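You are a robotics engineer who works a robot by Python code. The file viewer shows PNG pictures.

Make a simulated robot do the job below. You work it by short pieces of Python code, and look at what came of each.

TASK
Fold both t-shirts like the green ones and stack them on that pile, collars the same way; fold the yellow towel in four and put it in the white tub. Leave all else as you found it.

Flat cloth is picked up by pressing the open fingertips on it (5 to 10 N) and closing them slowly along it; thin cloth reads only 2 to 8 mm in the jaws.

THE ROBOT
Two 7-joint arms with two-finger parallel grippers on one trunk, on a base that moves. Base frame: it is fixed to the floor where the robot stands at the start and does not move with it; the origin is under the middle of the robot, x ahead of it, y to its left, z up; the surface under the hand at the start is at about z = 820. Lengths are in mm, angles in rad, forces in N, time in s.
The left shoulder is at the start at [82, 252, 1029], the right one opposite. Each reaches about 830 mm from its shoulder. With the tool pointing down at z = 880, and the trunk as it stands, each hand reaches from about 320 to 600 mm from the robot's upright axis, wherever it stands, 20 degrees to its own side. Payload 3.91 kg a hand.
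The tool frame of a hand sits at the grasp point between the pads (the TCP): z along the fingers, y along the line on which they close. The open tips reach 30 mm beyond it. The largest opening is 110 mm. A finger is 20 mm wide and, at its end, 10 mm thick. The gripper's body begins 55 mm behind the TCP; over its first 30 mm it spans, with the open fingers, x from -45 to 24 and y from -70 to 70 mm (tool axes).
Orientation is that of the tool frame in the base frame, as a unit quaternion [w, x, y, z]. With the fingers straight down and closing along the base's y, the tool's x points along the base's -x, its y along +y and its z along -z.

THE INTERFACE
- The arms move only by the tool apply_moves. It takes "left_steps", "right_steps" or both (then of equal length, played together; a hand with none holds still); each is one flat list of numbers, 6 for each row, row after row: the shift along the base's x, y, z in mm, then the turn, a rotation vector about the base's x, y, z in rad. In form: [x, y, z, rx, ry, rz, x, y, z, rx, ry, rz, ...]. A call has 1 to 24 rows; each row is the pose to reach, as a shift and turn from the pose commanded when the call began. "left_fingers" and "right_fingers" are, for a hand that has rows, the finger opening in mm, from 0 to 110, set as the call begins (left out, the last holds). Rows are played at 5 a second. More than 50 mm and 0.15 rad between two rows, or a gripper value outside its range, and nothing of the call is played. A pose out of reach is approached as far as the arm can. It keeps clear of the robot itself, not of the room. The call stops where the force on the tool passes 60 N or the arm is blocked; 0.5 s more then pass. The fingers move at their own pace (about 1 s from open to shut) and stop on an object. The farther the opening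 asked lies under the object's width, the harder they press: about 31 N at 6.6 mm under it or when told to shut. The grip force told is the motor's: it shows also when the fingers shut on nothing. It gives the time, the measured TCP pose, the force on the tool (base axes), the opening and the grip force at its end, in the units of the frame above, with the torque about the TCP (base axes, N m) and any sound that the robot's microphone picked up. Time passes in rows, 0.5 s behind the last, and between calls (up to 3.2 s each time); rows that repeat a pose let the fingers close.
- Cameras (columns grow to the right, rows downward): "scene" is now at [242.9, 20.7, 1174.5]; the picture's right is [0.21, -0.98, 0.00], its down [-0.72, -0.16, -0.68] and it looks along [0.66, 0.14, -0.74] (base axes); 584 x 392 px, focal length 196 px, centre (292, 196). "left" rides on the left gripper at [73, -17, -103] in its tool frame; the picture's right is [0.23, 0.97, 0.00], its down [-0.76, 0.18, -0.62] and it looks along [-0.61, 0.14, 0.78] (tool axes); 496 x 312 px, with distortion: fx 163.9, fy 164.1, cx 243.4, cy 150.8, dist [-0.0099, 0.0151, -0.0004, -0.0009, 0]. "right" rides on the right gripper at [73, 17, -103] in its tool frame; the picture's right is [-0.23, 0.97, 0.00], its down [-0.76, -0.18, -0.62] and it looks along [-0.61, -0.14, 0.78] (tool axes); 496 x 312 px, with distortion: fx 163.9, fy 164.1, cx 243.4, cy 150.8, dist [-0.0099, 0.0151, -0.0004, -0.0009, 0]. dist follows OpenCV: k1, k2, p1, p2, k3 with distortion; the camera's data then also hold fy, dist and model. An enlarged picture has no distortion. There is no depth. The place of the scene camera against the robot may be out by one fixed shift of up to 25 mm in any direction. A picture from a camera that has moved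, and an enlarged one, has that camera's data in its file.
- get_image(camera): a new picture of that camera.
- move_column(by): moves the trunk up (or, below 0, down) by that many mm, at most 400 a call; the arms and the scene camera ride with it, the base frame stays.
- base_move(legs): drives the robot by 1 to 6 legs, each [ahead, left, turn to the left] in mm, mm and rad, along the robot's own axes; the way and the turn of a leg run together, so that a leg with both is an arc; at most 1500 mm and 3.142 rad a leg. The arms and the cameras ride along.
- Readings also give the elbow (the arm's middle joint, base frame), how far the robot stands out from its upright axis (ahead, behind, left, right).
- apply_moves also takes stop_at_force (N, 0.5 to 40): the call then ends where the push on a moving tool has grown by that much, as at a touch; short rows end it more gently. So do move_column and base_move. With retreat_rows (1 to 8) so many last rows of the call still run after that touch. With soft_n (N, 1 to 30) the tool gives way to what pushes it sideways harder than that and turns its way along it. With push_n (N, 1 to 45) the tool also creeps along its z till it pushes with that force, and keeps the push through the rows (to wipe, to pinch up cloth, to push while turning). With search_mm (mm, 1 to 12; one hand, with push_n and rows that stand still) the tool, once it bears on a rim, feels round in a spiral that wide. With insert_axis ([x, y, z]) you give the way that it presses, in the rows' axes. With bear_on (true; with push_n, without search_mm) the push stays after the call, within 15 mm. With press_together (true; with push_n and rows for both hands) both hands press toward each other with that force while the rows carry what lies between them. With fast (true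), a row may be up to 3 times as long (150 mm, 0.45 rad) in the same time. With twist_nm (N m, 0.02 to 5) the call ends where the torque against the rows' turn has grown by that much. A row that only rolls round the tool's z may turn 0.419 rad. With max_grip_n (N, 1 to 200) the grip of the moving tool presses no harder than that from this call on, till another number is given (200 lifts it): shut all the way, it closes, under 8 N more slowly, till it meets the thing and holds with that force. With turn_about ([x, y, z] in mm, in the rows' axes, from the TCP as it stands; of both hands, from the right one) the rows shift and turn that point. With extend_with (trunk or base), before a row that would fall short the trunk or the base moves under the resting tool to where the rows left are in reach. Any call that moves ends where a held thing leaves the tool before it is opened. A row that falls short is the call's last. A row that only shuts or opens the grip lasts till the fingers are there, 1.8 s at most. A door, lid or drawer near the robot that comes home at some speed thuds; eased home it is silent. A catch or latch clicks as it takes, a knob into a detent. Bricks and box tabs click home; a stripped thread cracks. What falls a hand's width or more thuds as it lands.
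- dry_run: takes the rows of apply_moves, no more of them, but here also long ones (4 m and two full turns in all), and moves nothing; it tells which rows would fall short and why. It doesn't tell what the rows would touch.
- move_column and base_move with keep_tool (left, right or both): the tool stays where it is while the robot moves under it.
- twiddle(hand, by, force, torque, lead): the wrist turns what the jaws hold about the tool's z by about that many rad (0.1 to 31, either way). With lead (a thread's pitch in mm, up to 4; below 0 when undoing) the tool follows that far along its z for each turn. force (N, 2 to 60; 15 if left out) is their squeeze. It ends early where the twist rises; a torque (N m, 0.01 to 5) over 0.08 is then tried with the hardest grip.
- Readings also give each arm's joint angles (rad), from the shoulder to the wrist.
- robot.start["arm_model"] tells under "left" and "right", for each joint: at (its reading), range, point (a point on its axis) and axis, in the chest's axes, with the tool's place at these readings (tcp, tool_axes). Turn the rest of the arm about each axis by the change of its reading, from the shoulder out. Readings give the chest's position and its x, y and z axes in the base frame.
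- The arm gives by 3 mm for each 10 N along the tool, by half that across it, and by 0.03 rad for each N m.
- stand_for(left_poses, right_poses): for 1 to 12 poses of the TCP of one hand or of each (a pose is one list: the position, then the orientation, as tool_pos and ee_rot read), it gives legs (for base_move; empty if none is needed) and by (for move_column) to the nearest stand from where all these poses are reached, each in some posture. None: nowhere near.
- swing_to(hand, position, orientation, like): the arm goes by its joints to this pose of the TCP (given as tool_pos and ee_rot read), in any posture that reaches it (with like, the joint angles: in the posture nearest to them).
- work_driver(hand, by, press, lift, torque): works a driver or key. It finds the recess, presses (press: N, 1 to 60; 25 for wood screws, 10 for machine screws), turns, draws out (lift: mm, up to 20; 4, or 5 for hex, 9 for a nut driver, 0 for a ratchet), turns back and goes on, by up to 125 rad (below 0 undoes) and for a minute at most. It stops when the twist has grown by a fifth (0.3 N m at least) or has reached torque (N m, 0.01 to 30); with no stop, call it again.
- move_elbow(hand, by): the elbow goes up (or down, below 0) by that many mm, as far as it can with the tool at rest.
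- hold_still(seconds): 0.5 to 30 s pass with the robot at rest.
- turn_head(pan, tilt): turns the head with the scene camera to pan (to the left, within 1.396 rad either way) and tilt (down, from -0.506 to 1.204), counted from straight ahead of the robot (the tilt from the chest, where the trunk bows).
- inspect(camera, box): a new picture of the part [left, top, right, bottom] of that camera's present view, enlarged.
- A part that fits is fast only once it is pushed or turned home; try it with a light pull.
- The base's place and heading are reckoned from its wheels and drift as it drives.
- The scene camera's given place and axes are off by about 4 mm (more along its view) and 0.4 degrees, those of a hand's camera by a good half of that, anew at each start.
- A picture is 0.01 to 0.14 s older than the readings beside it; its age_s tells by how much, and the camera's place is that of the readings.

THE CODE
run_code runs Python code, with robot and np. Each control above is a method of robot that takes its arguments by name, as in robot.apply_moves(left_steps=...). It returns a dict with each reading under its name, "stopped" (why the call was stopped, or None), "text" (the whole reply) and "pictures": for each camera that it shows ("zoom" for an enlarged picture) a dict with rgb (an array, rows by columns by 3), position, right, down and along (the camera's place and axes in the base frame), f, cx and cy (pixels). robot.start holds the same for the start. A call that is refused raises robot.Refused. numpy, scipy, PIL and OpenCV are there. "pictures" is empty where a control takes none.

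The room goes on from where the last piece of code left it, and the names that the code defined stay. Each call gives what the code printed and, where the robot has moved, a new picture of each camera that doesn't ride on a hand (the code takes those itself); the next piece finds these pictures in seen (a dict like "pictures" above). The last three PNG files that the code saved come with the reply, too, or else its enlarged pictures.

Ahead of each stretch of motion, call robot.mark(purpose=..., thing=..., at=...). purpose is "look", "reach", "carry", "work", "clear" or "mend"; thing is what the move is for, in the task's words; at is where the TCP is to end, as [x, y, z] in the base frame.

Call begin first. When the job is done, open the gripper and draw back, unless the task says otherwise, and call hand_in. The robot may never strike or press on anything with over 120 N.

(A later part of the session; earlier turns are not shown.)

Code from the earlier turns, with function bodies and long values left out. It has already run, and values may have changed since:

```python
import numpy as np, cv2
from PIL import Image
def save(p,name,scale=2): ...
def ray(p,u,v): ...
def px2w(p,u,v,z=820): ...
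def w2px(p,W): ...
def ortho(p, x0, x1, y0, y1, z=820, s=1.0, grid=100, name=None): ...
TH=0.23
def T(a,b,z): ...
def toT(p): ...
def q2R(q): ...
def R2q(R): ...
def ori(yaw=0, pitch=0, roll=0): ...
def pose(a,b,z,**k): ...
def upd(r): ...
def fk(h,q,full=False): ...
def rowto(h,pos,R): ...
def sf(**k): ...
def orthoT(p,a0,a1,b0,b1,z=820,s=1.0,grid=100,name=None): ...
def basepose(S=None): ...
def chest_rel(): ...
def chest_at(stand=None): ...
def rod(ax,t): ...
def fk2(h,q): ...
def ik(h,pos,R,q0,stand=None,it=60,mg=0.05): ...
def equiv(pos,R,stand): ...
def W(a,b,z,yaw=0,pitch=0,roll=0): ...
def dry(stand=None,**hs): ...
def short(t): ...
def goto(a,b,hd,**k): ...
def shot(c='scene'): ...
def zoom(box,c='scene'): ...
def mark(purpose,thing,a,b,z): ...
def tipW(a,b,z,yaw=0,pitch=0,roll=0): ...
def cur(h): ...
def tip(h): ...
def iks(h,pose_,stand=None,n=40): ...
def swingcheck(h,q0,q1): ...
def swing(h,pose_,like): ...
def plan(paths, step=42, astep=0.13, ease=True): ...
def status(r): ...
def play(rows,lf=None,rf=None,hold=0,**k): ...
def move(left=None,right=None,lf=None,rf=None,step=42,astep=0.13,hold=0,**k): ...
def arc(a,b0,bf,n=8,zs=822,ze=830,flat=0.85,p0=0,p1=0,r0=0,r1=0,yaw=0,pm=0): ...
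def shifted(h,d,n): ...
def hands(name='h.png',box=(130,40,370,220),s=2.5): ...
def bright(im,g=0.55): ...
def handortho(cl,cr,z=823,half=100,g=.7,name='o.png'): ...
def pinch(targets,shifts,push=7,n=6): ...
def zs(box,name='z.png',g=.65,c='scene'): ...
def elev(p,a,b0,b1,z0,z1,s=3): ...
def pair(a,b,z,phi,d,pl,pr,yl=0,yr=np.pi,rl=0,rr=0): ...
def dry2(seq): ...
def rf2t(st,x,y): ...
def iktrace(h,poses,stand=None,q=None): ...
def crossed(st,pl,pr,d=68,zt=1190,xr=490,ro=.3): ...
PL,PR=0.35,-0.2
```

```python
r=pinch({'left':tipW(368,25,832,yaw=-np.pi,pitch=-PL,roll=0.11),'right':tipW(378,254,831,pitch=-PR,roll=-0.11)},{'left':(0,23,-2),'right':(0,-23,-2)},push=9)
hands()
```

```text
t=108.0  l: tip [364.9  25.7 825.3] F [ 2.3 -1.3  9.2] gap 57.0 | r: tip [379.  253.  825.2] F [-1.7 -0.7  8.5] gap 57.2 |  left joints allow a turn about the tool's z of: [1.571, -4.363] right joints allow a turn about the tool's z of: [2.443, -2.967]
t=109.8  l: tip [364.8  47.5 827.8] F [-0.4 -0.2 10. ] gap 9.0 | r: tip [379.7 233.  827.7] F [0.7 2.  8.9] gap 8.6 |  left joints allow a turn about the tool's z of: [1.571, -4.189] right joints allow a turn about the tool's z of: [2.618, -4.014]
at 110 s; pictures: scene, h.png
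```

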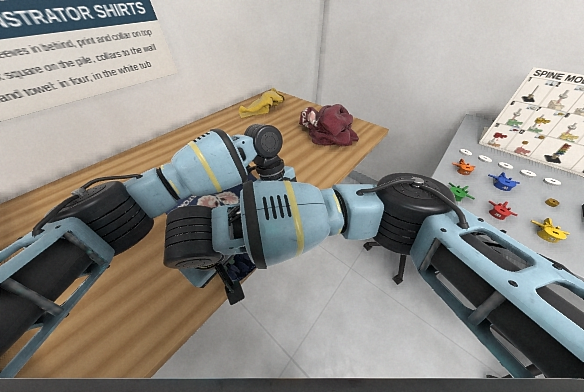

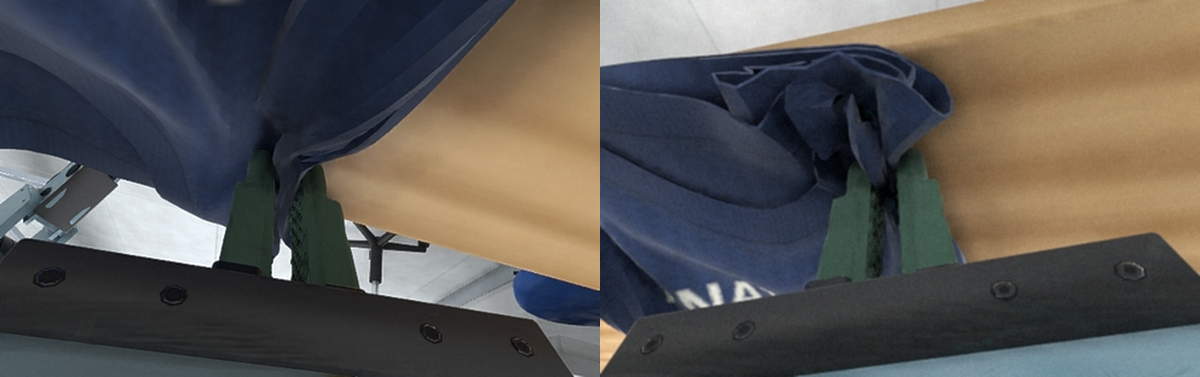

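```python
mark('carry','blue t-shirt',400,48,930)
g=pair(392,140,900,-np.pi+0.03,93,PL,PR,rl=-.11,rr=.11)
print(toT(g[0][0]),toT(cur('left')[0]),(g[0][1]*cur('left')[1].inv()).magnitude(),(g[1][1]*cur('right')[1].inv()).magnitude())
r=move(left=[g[0]],right=[g[1]],step=22)
hands(box=(60,0,430,230)); z=zs([150,150,350,310])
o,h=basepose(); st=(*toT(o)[:2],h-TH); h=st[2]
for xr,zt in [(500,1170),(515,1150),(500,1140)]:
    ca,cb=rf2t(st,xr,0)
    seq=[pair((392+ca)/2+10,(140+cb)/2,1020,-np.pi*0.85+h*0.15,93,PL,PR,rl=-.12,rr=.12)]
    for f in np.linspace(0.35,0.9,5): seq.append(pair(ca,cb,zt+30*(f-.35),-np.pi*(1-f)+h*f,93,PL,PR*(1-f)+0.2*f,rl=-.2,rr=.2))
    print(xr,zt,round(ca),round(cb),short(dry(left=[x[0] for x in seq],right=[x[1] for x in seq])))
```

```text
[405.16468351  44.25811844 928.01085709] [375.1124419   44.45341307 855.8       ] 0.03639726375858844 0.03320229113612743
t=111.6  l: tip [395.4  48.6 895.5] F [-0.7 -0.  -0.5] gap 8.2 | r: tip [388.5 230.6 896.2] F [ 0.1 -0.6 -0.2] gap 8.6 |  left joints allow a turn about the tool's z of: [1.571, -4.189] right joints allow a turn about the tool's z of: [2.269, -3.665]
500 1170 335 53 ok
515 1150 344 41 ok
500 1140 335 53 ok
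at 112 s; pictures: scene, h.png, z.png
```

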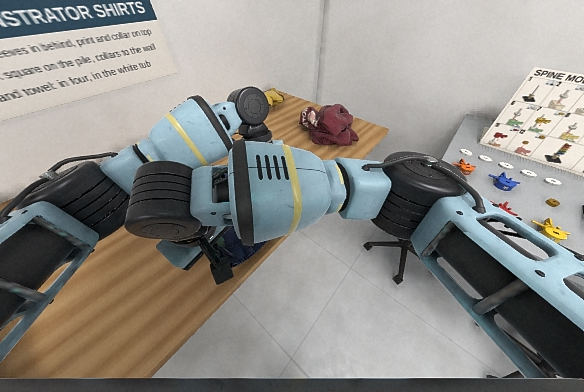

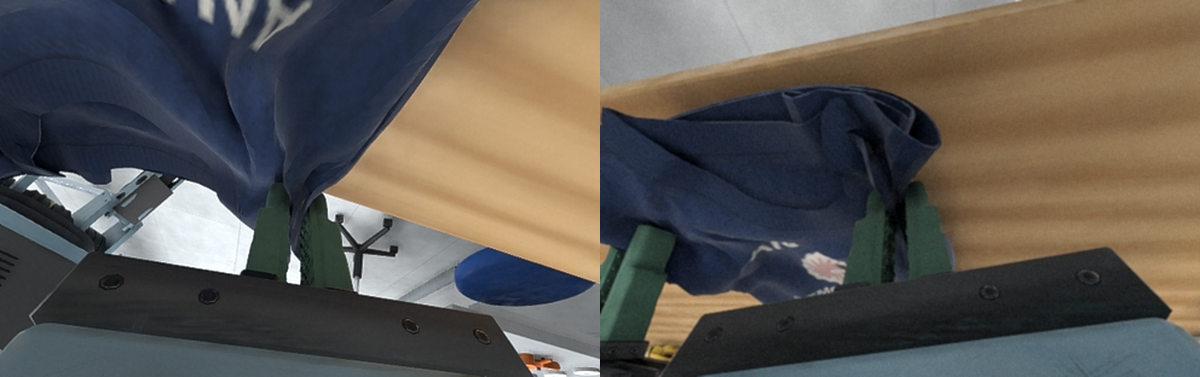

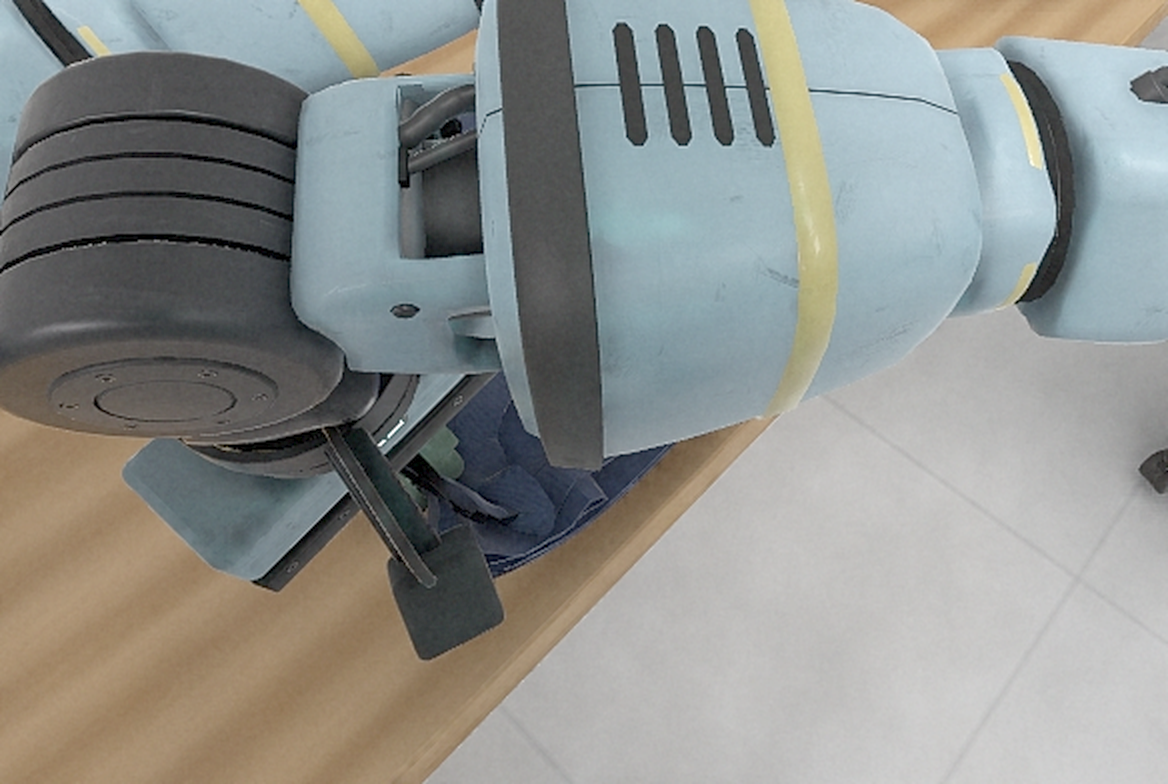

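```python
ca,cb=rf2t(st,505,0)
seq=[pair(400,120,1030,-np.pi*0.92+h*0.08,96,PL,PR,rl=-.12,rr=.12),pair(365,80,1150,-np.pi*0.78+h*0.22,98,PL,PR*.8,rl=-.15,rr=.15)]
for f in np.linspace(0.42,1,4): seq.append(pair(ca,cb,1170+30*(f-.35),-np.pi*(1-f)+h*f,101,PL,PR*(1-f)+0.2*f,rl=-.2,rr=.2))
rows=plan({'left':[x[0] for x in seq],'right':[x[1] for x in seq]},step=34,astep=0.115); print(len(rows['left']))
t_=short(dry(**{k:rows[k][::2] for k in rows})); print(t_)
mark('carry','blue t-shirt',*toT(seq[-1][0][0]))
if t_=='ok':
    r=play(rows)
    z=zs([170,60,420,330])
```

```text
25
ok
t=115.3  l: tip [ 420.    -9.8 1171.5] F [-1.4  0.5 -0.5] gap 8.0 | r: tip [ 255.1  105.5 1171.8] F [ 0.5 -0.7 -0.5] gap 8.2 |  left joints allow a turn about the tool's z of: [2.443, -3.491] right joints allow a turn about the tool's z of: [0.873, -2.793]
t=118.3  l: tip [ 415.4  112.8 1189.9] F [-0.3 -0.1 -0.7] gap 7.8 | r: tip [ 260.7  -16.8 1189.3] F [ 0.5  0.2 -0.5] gap 8.0 |  left joints allow a turn about the tool's z of: [4.189, -1.745] right joints allow a turn about the tool's z of: [5.061, -1.047]
at 118 s; pictures: scene, z.png
```

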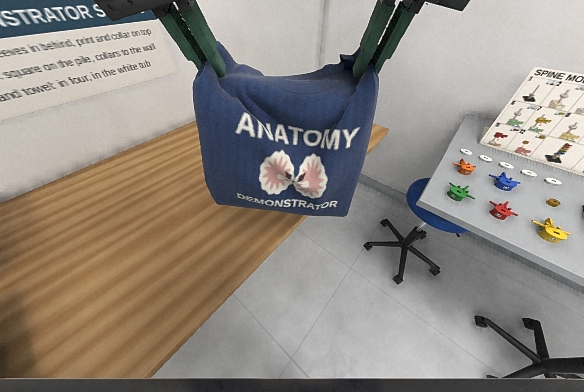

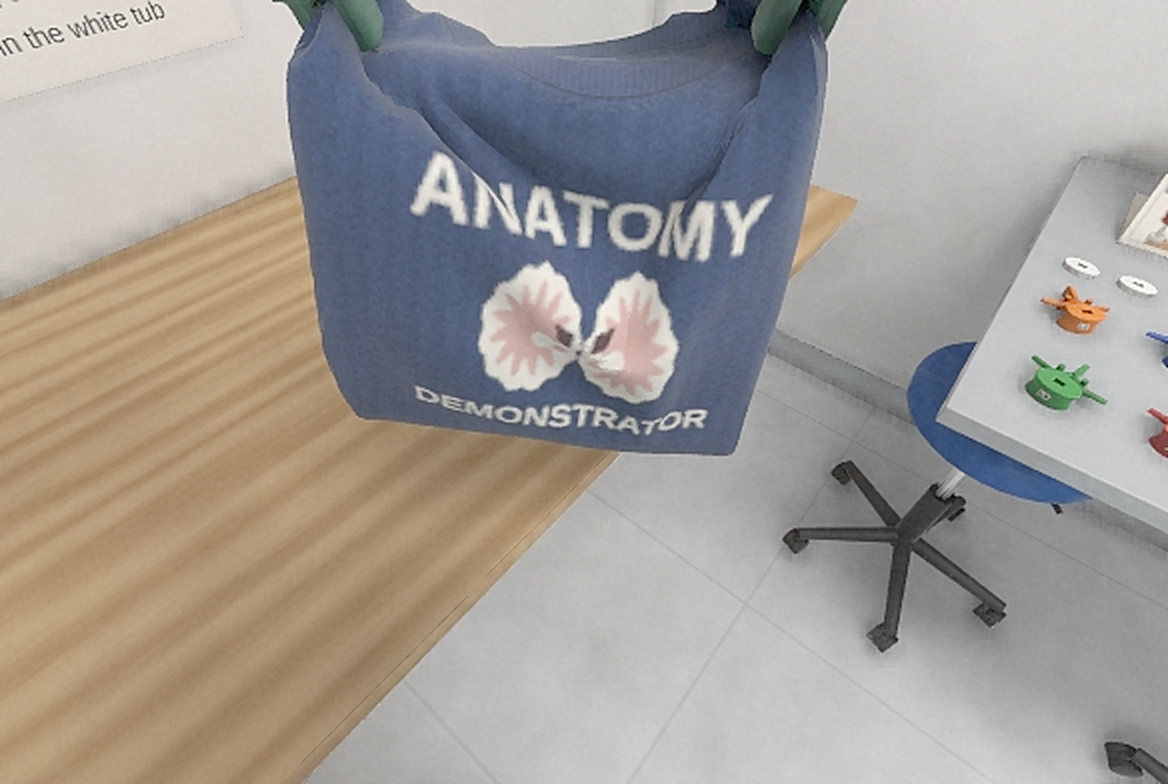

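```python
mark('carry','blue t-shirt',460,850,1218)
r=goto(-45,750,0.0); status(r)
p=shot(); save(p,'s.png'); im=orthoT(p,280,850,500,1000,z=845,s=1.6,grid=50); Image.fromarray(bright(im,.7)).save('o.png')
c=(tip('left')+tip('right'))/2; print(c)
Image.fromarray(elev(p,c[0],550,950,820,1250,s=2)).save('e.png')
```

```text
stand [-39.9 753.4] 0.013 None
t=121.9  l: tip [ 461.4  855.4 1189.9] F [-0.4 -0.4 -0.5] gap 7.8 | r: tip [ 463.6  652.7 1189.5] F [ 0.   0.9 -0.4] gap 7.8 |  
[ 462.53269848  754.04509973 1189.68156801]
at 122 s; pictures: scene, s.png, o.png, e.png
```

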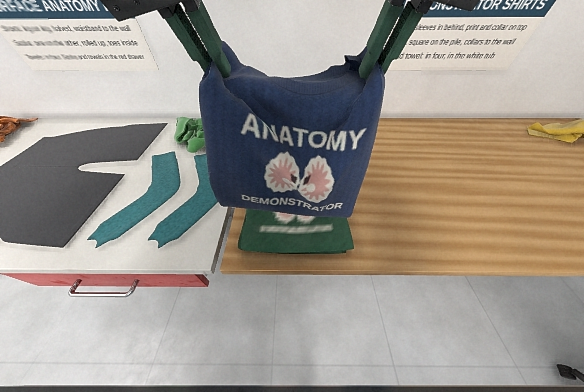

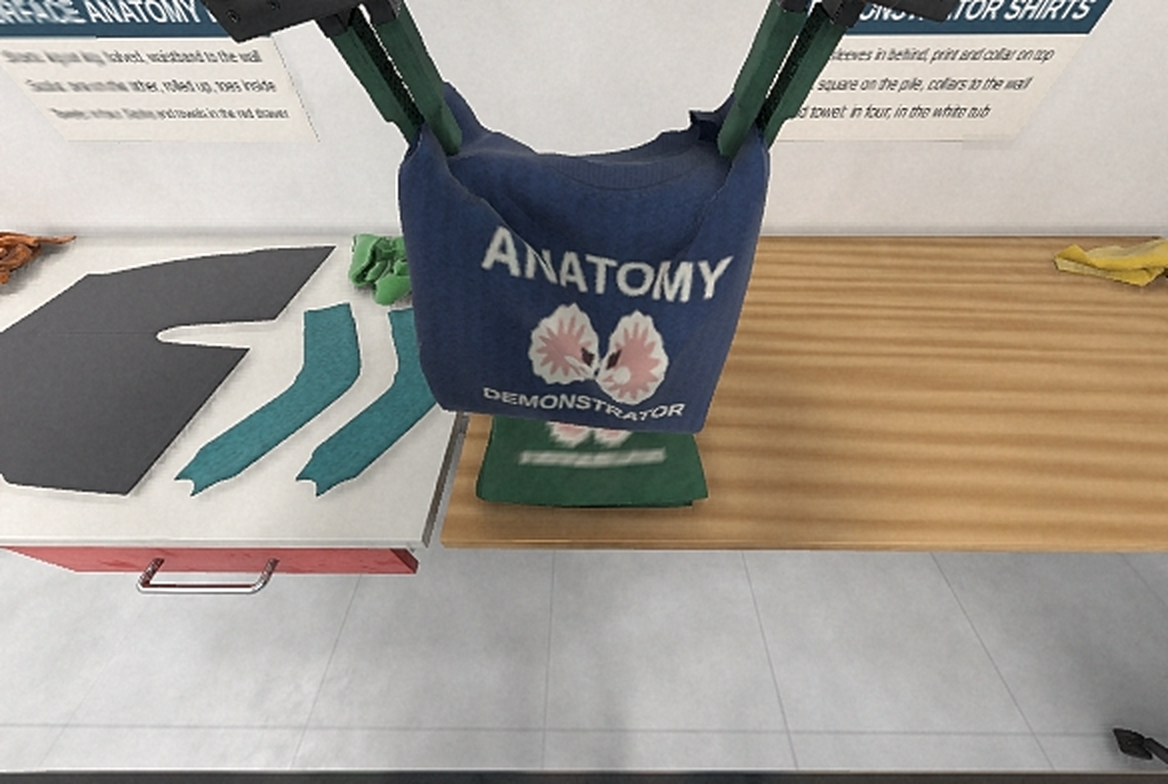

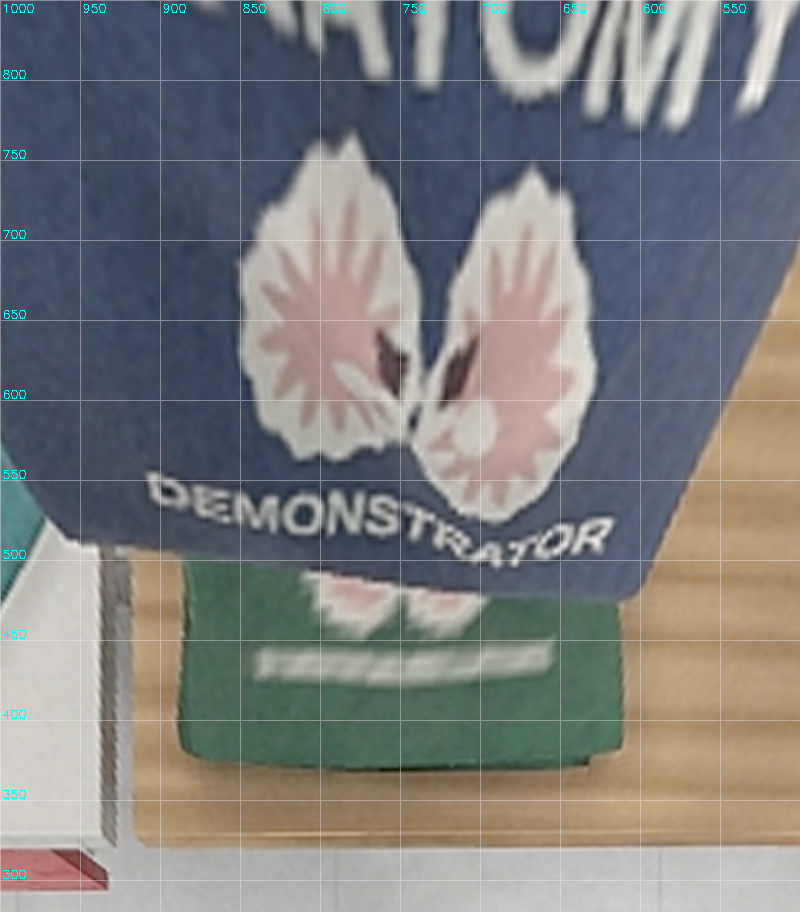

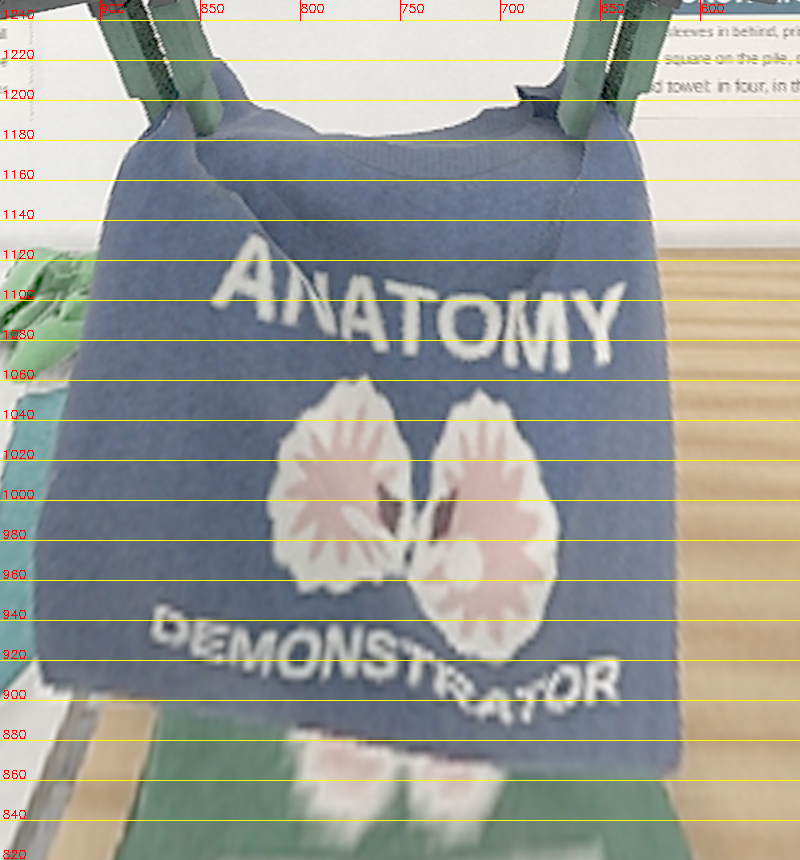

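```python
mark('carry','blue t-shirt',645,848,890)
pp=lambda a,z,pr,ro,b=746: pair(a,b,z,0.035,101,PL,pr,rl=-ro,rr=ro)
seq=[pp(432,1130,.2,.22,742),pp(430,1085,.18,.2,742),pp(480,1045,.16,.18,744),pp(540,995,.15,.16)]
seq2=[pp(600,940,.13,.13),pp(645,885,.12,.11),pp(657,863,.12,.1)]
t_=short(dry(left=[x[0] for x in seq+seq2],right=[x[1] for x in seq+seq2])); print(t_)
if t_=='ok':
    r=move(left=[x[0] for x in seq],right=[x[1] for x in seq],step=28)
    z=zs([200,120,400,280]); im=orthoT(z,280,850,500,1000,z=850,s=1.6,grid=50); Image.fromarray(bright(im,.7)).save('o.png')
```

```text
ok
t=124.9  l: tip [536.7 846.4 994.4] F [-0.5 -0.5  0. ] gap 7.6 | r: tip [543.2 645.  994.6] F [ 0.2  0.8 -0.1] gap 7.6 |  left joints allow a turn about the tool's z of: [4.189, -1.745] right joints allow a turn about the tool's z of: [5.061, -0.873]
at 125 s; pictures: scene, z.png, o.png
```

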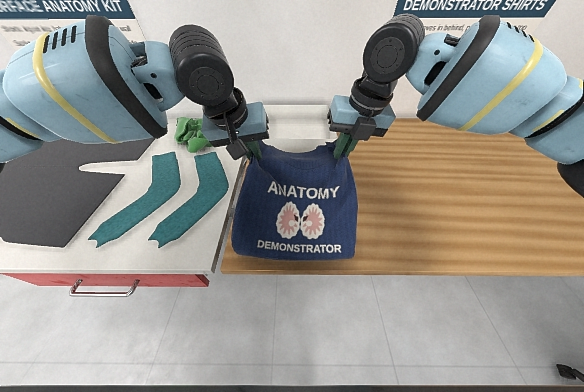

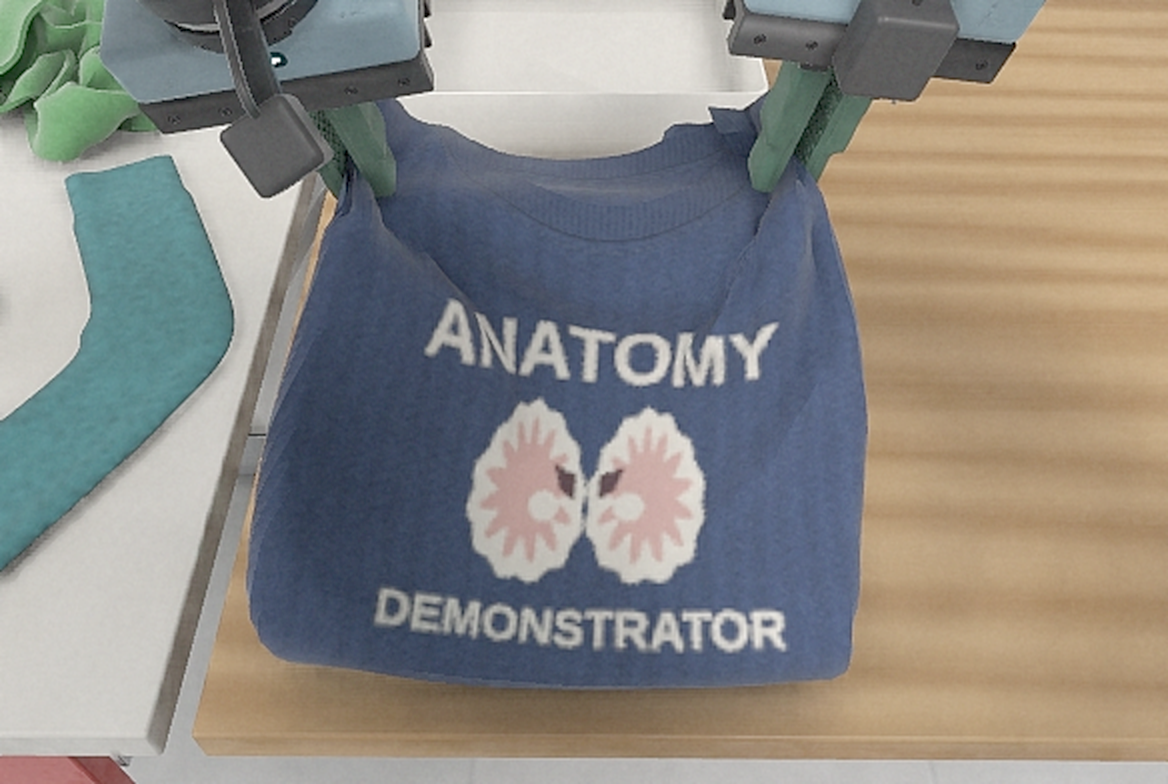

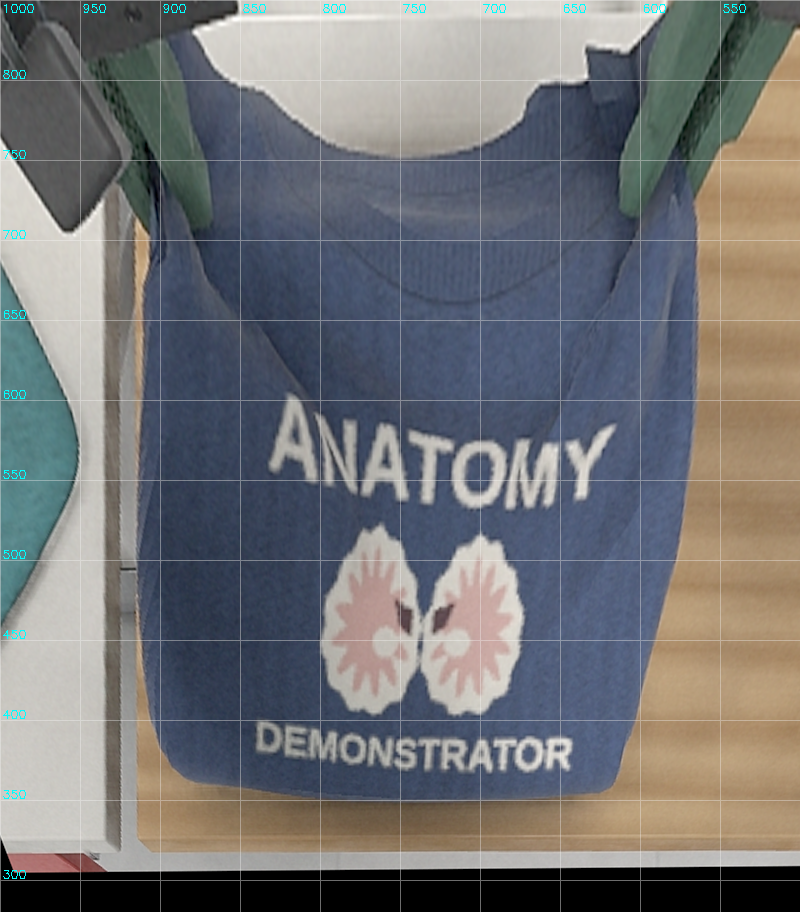

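```python
seq2=[pp(605,945,.13,.13),pp(652,888,.12,.11),pp(663,866,.12,.1)]
r=move(left=[x[0] for x in seq2],right=[x[1] for x in seq2],step=24)
z=zs([200,120,400,280]); im=orthoT(z,280,850,500,1000,z=855,s=1.6,grid=50); Image.fromarray(bright(im,.7)).save('o.png'); hands(box=(60,0,430,230))
```

```text
t=127.4  l: tip [658.5 846.7 871.5] F [-1.3  0.4  8.5] gap 7.8 | r: tip [664.7 645.5 870.6] F [-2.1  0.3  5.8] gap 7.6 |  left joints allow a turn about the tool's z of: [3.84, -2.094] right joints allow a turn about the tool's z of: [5.585, -0.349]
at 128 s; pictures: scene, z.png, o.png, h.png
```

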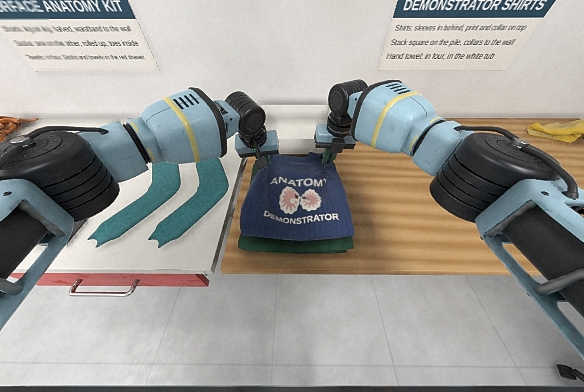

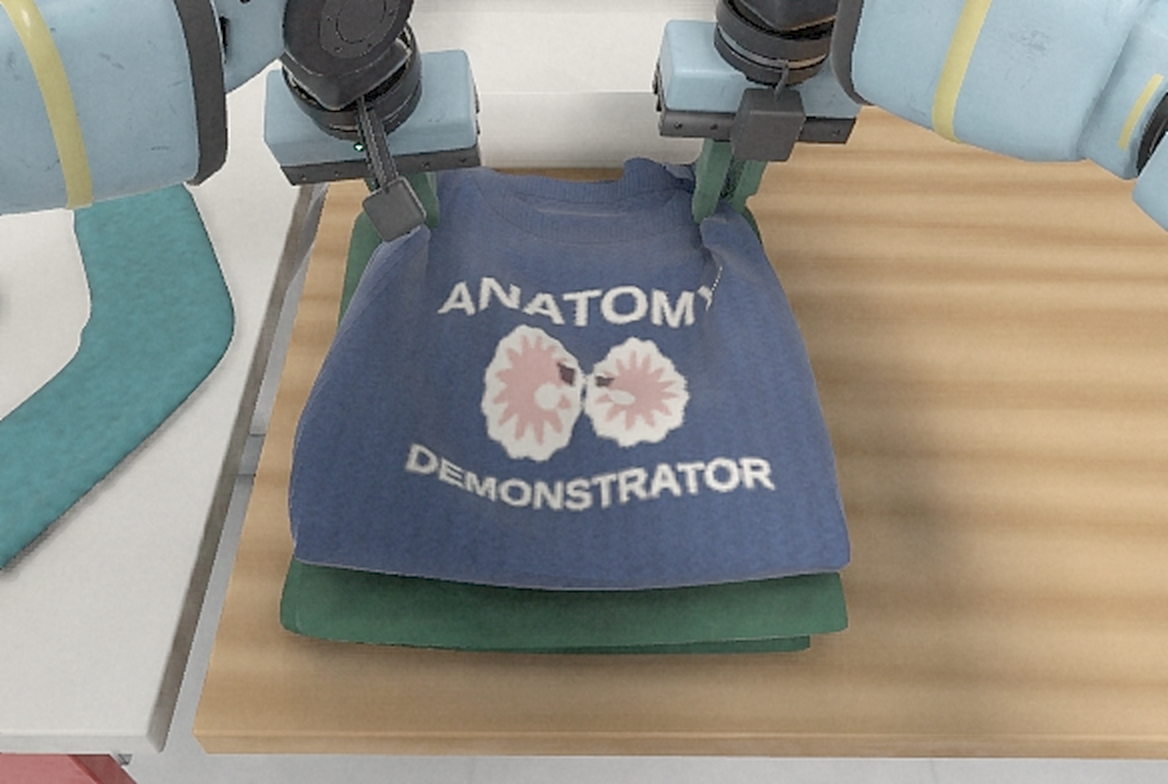

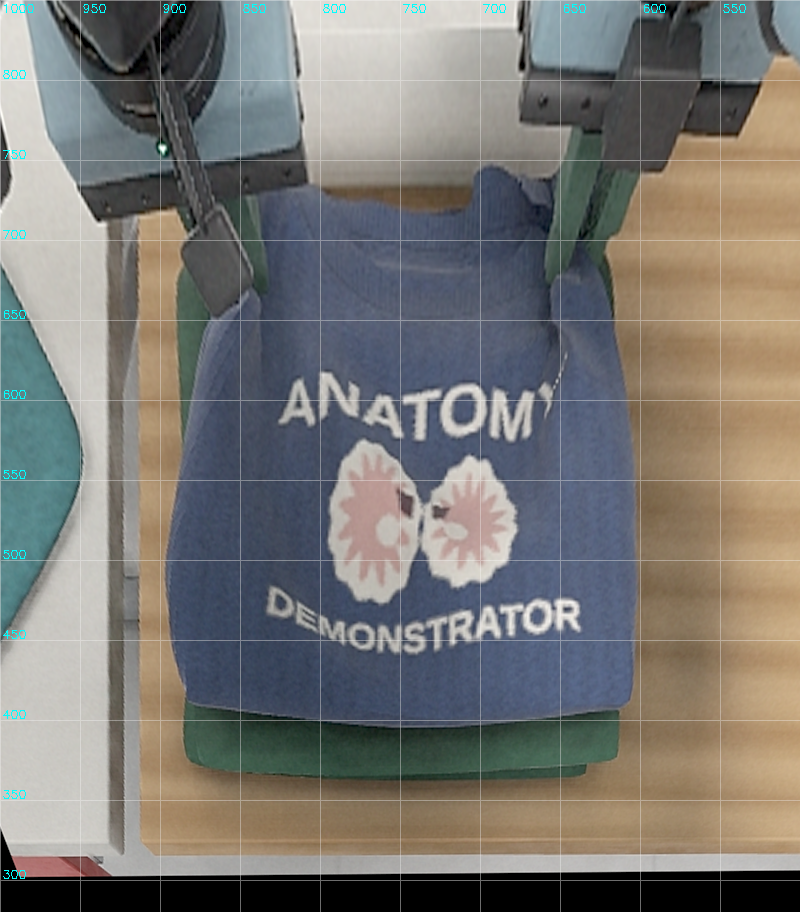

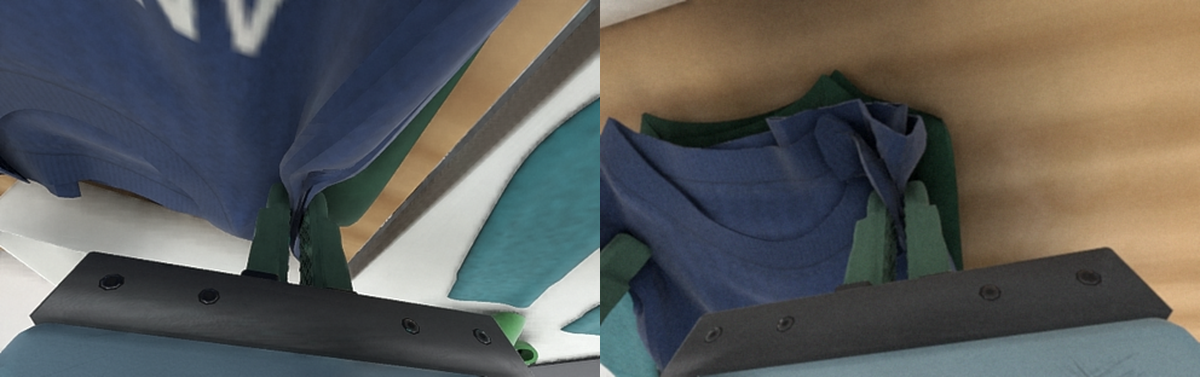

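```python
mark('clear','blue t-shirt',645,880,905)
r=play({'left':shifted('left',(0,14,5),3),'right':shifted('right',(0,-14,5),3)},lf=40,rf=40)
hands(box=(60,0,430,230)); z=zs([220,120,380,260])
```

```text
t=128.7  l: tip [659.4 860.6 871.8] F [-0.2 -0.3  0.7] gap 39.8 | r: tip [667.  631.6 871.4] F [-0.1  0.2  0.2] gap 39.8 |  left joints allow a turn about the tool's z of: [3.84, -2.094] right joints allow a turn about the tool's z of: [5.585, -0.349]
at 129 s; pictures: scene, h.png, z.png
```

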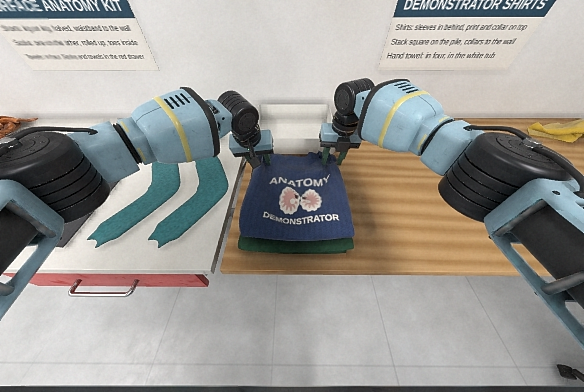

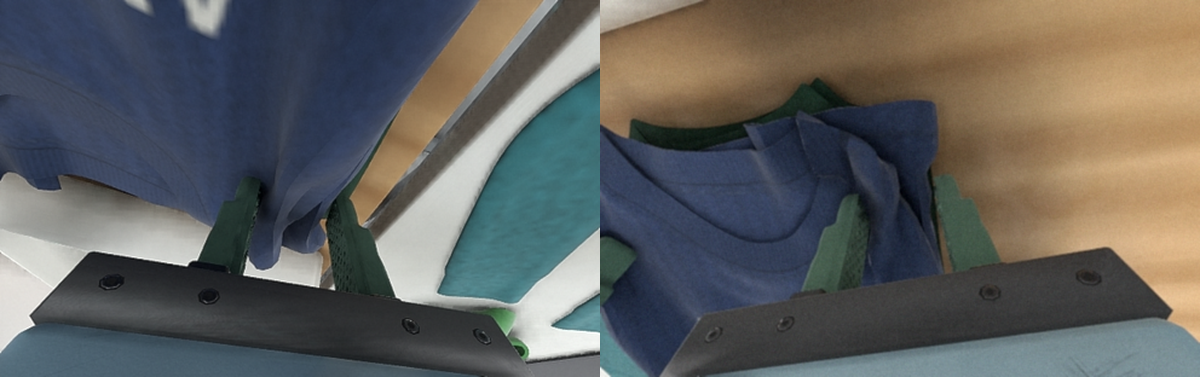

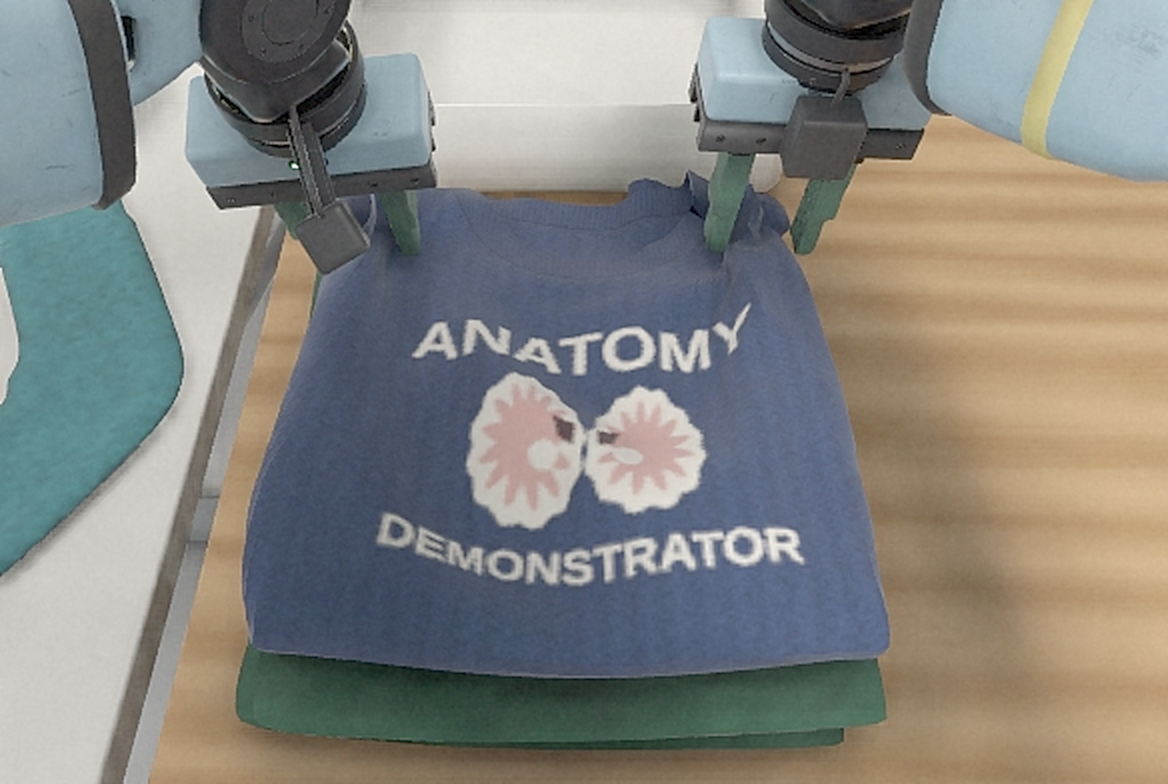

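```python
g=pair(660,746,886,0.035,135,PL,.12,rl=-.1,rr=.1)
L=[g[0],tipW(620,930,970,pitch=.3),tipW(540,980,1030,pitch=.25),tipW(480,1000,1060,pitch=.2)]
Rr=[g[1],tipW(620,560,970,yaw=2.6,pitch=.15),tipW(540,520,1030,yaw=1.5,pitch=.2),tipW(480,500,1060,yaw=0.4,pitch=.2)]
rows=plan({'left':L,'right':Rr}); print(len(rows['left']),short(dry(**{k:rows[k][::2] for k in rows})))
r=play(rows)
z=zs([220,120,380,260]); im=orthoT(z,280,850,500,1000,z=868,s=1.6,grid=50); Image.fromarray(bright(im,.7)).save('o.png')
```

```text
22 ok
t=137.2  l: tip [ 479.6 1000.6 1059.9] F [0.  0.1 0.5] gap 39.8 | r: tip [ 479.5  499.5 1060.3] F [ 0.4 -0.1  0.2] gap 39.6 |  left joints allow a turn about the tool's z of: [3.84, -1.92] right joints allow a turn about the tool's z of: [2.443, -3.491]
at 137 s; pictures: scene, z.png, o.png
```

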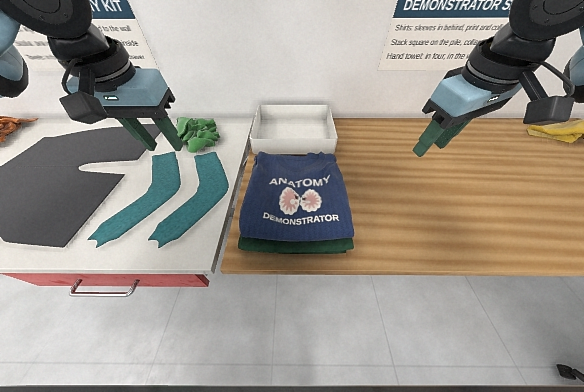

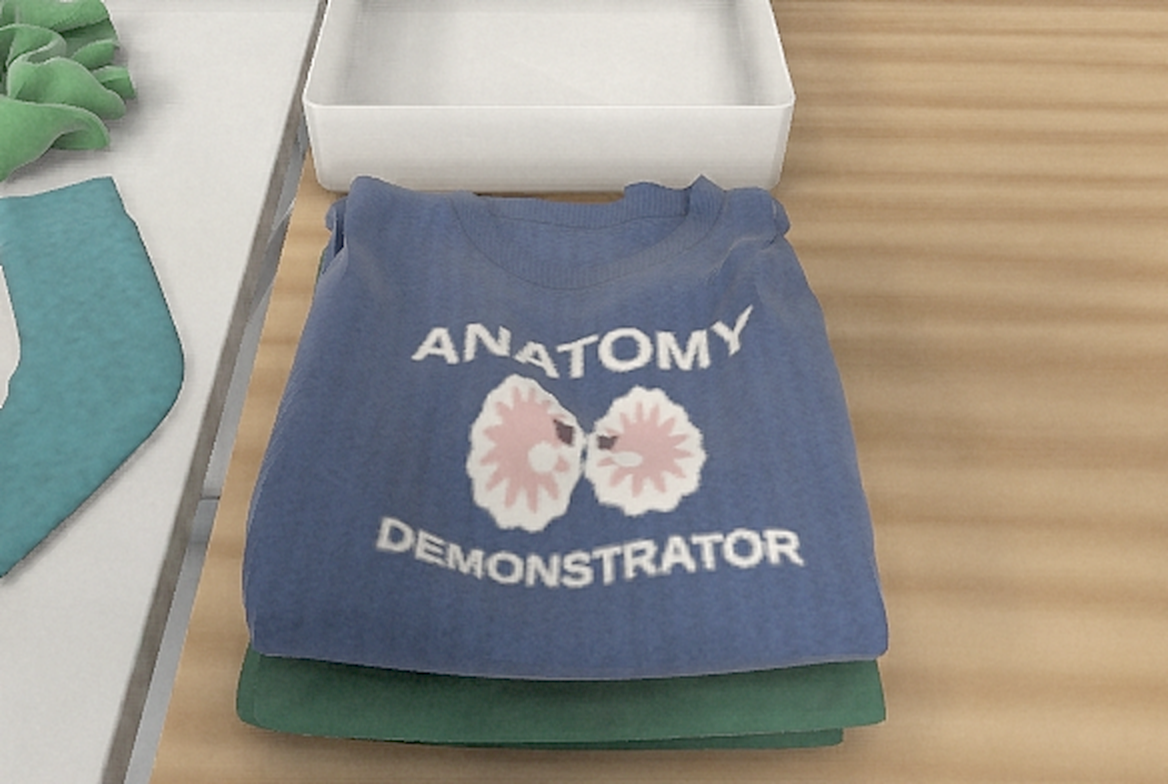

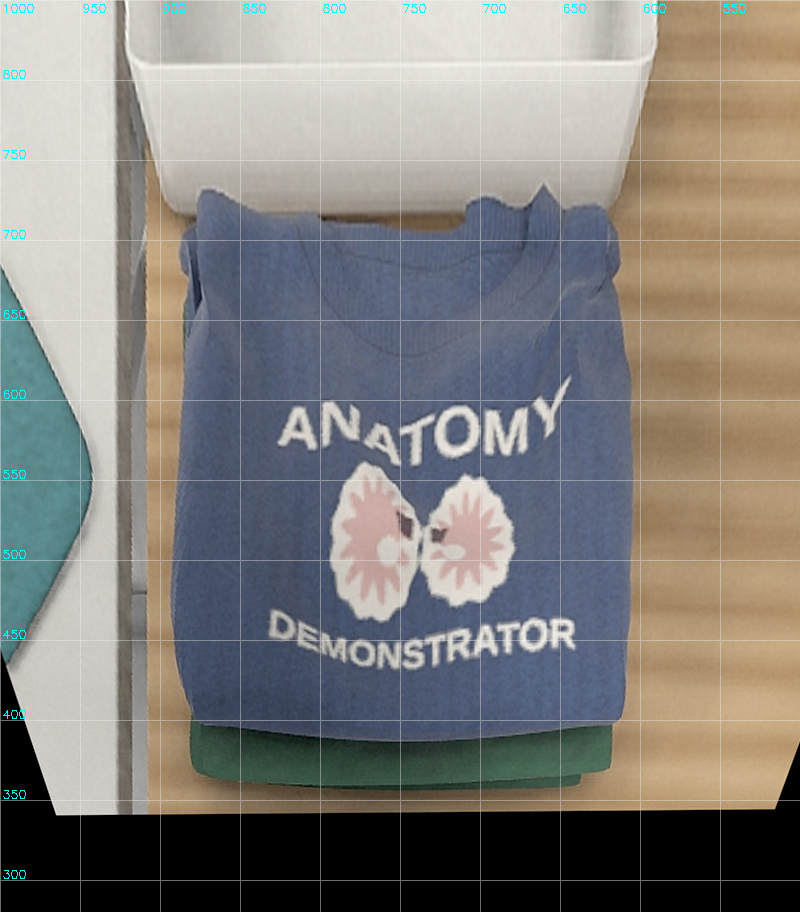

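```python
mark('reach','red t-shirt',550,-400,950)
r=goto(90,20,-0.35); status(r)
p=shot(); save(p,'s.png')
u,v=w2px(p,T(550,-430,860)); print(u,v)
z=zs([u-75,v-60,u+75,v+60],g=.6)
```

```text
stand [75.3  7.3] -0.375 None
t=144.1  l: tip [ 655.2   43.9 1059.7] F [-0.2  0.   0.3] gap 39.8 | r: tip [ 465.3 -419.8 1060.1] F [ 0.4 -0.2  0.1] gap 39.6 |  
373.11007458993845 188.88735661825257
at 144 s; pictures: scene, s.png, z.png
```

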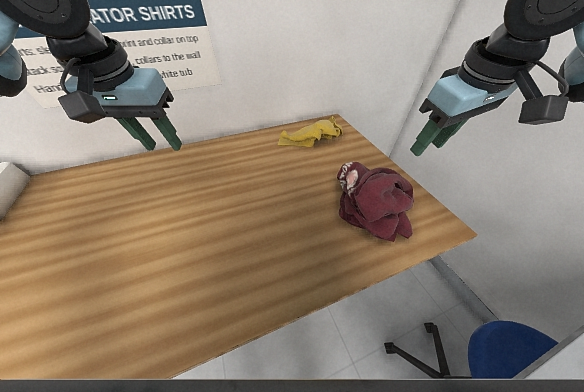

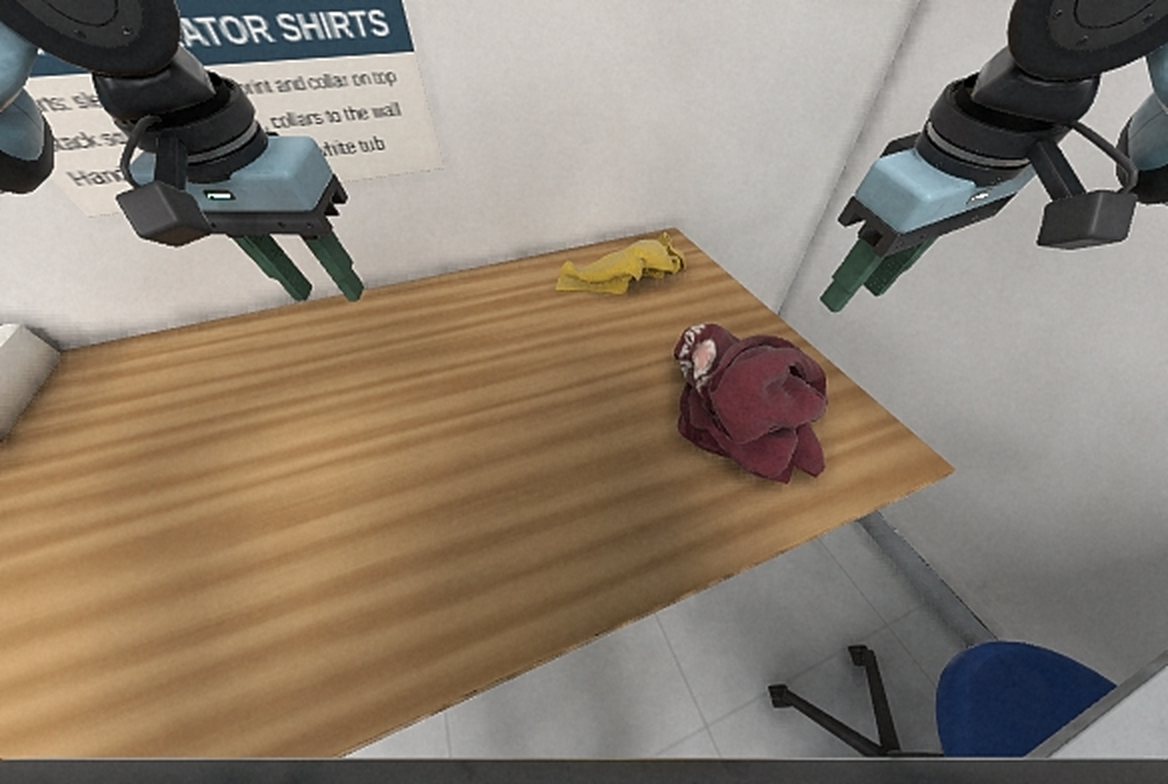

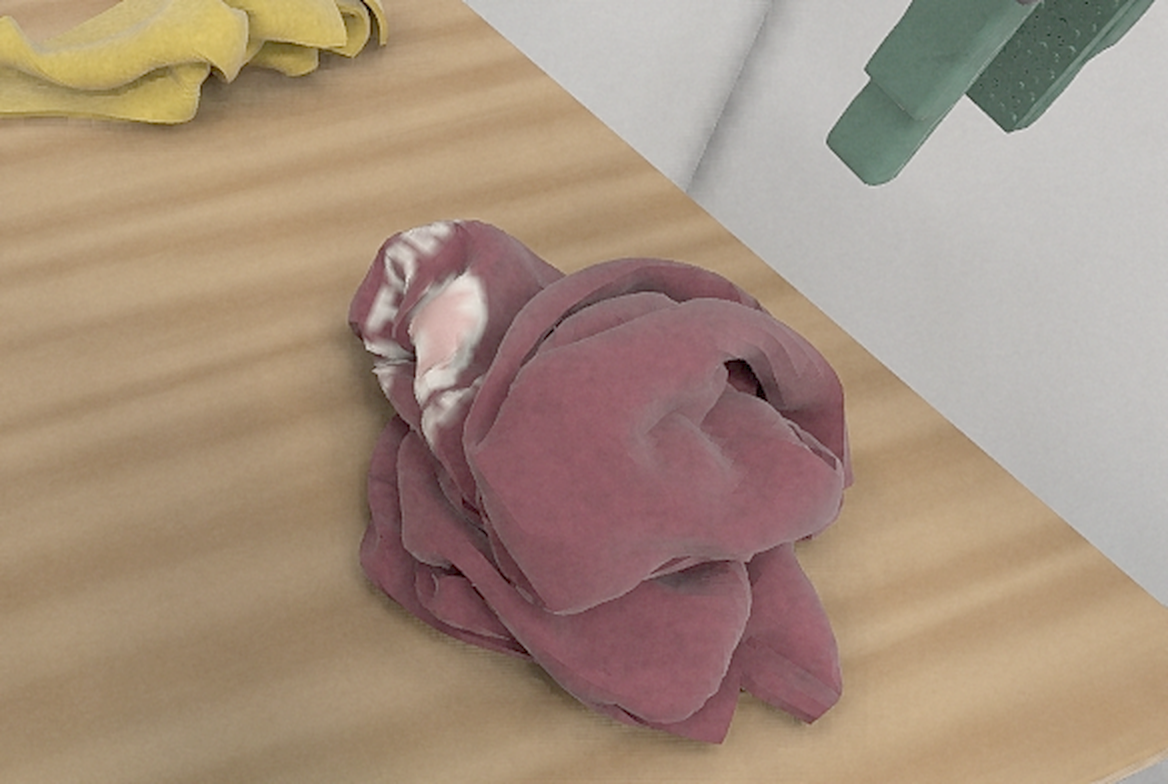

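```python
def zat(pt,half,c='scene',name='z.png',g=.6,asp=0.8,k=1.0):
    p=shot(c); u,v=w2px(p,T(*pt)); H,Wd=p['rgb'].shape[:2]
    u=float(np.clip(u,half,Wd-half)); v=float(np.clip(v,half*asp,H-half*asp))
    z=zoom([u-half,v-half*asp,u+half,v+half*asp],c)
    im=z['rgb'].astype(np.uint8); sc=1168/im.shape[1]
    if im.shape[0]*sc>1000: sc=1000/im.shape[0]
    im=np.array(Image.fromarray(im).resize((int(im.shape[1]*sc),int(im.shape[0]*sc)),Image.LANCZOS))
    im=bright(im,g)
    if k!=1:
        lab=cv2.cvtColor(im,cv2.COLOR_RGB2LAB); lab[...,0]=cv2.createCLAHE(k,(4,4)).apply(lab[...,0]); im=cv2.cvtColor(lab,cv2.COLOR_LAB2RGB)
    Image.fromarray(im).save(name); z['sc']=sc; return z
zA=zat((520,-430,860),48,name='z1.png',k=2.5)
zB=zat((520,-430,860),70,'right',name='z2.png',k=2.5)
zC=zat((540,-430,860),45,'left',name='z3.png',k=2.5)
```

```text
at 144 s; pictures: z1.png, z2.png, z3.png
```

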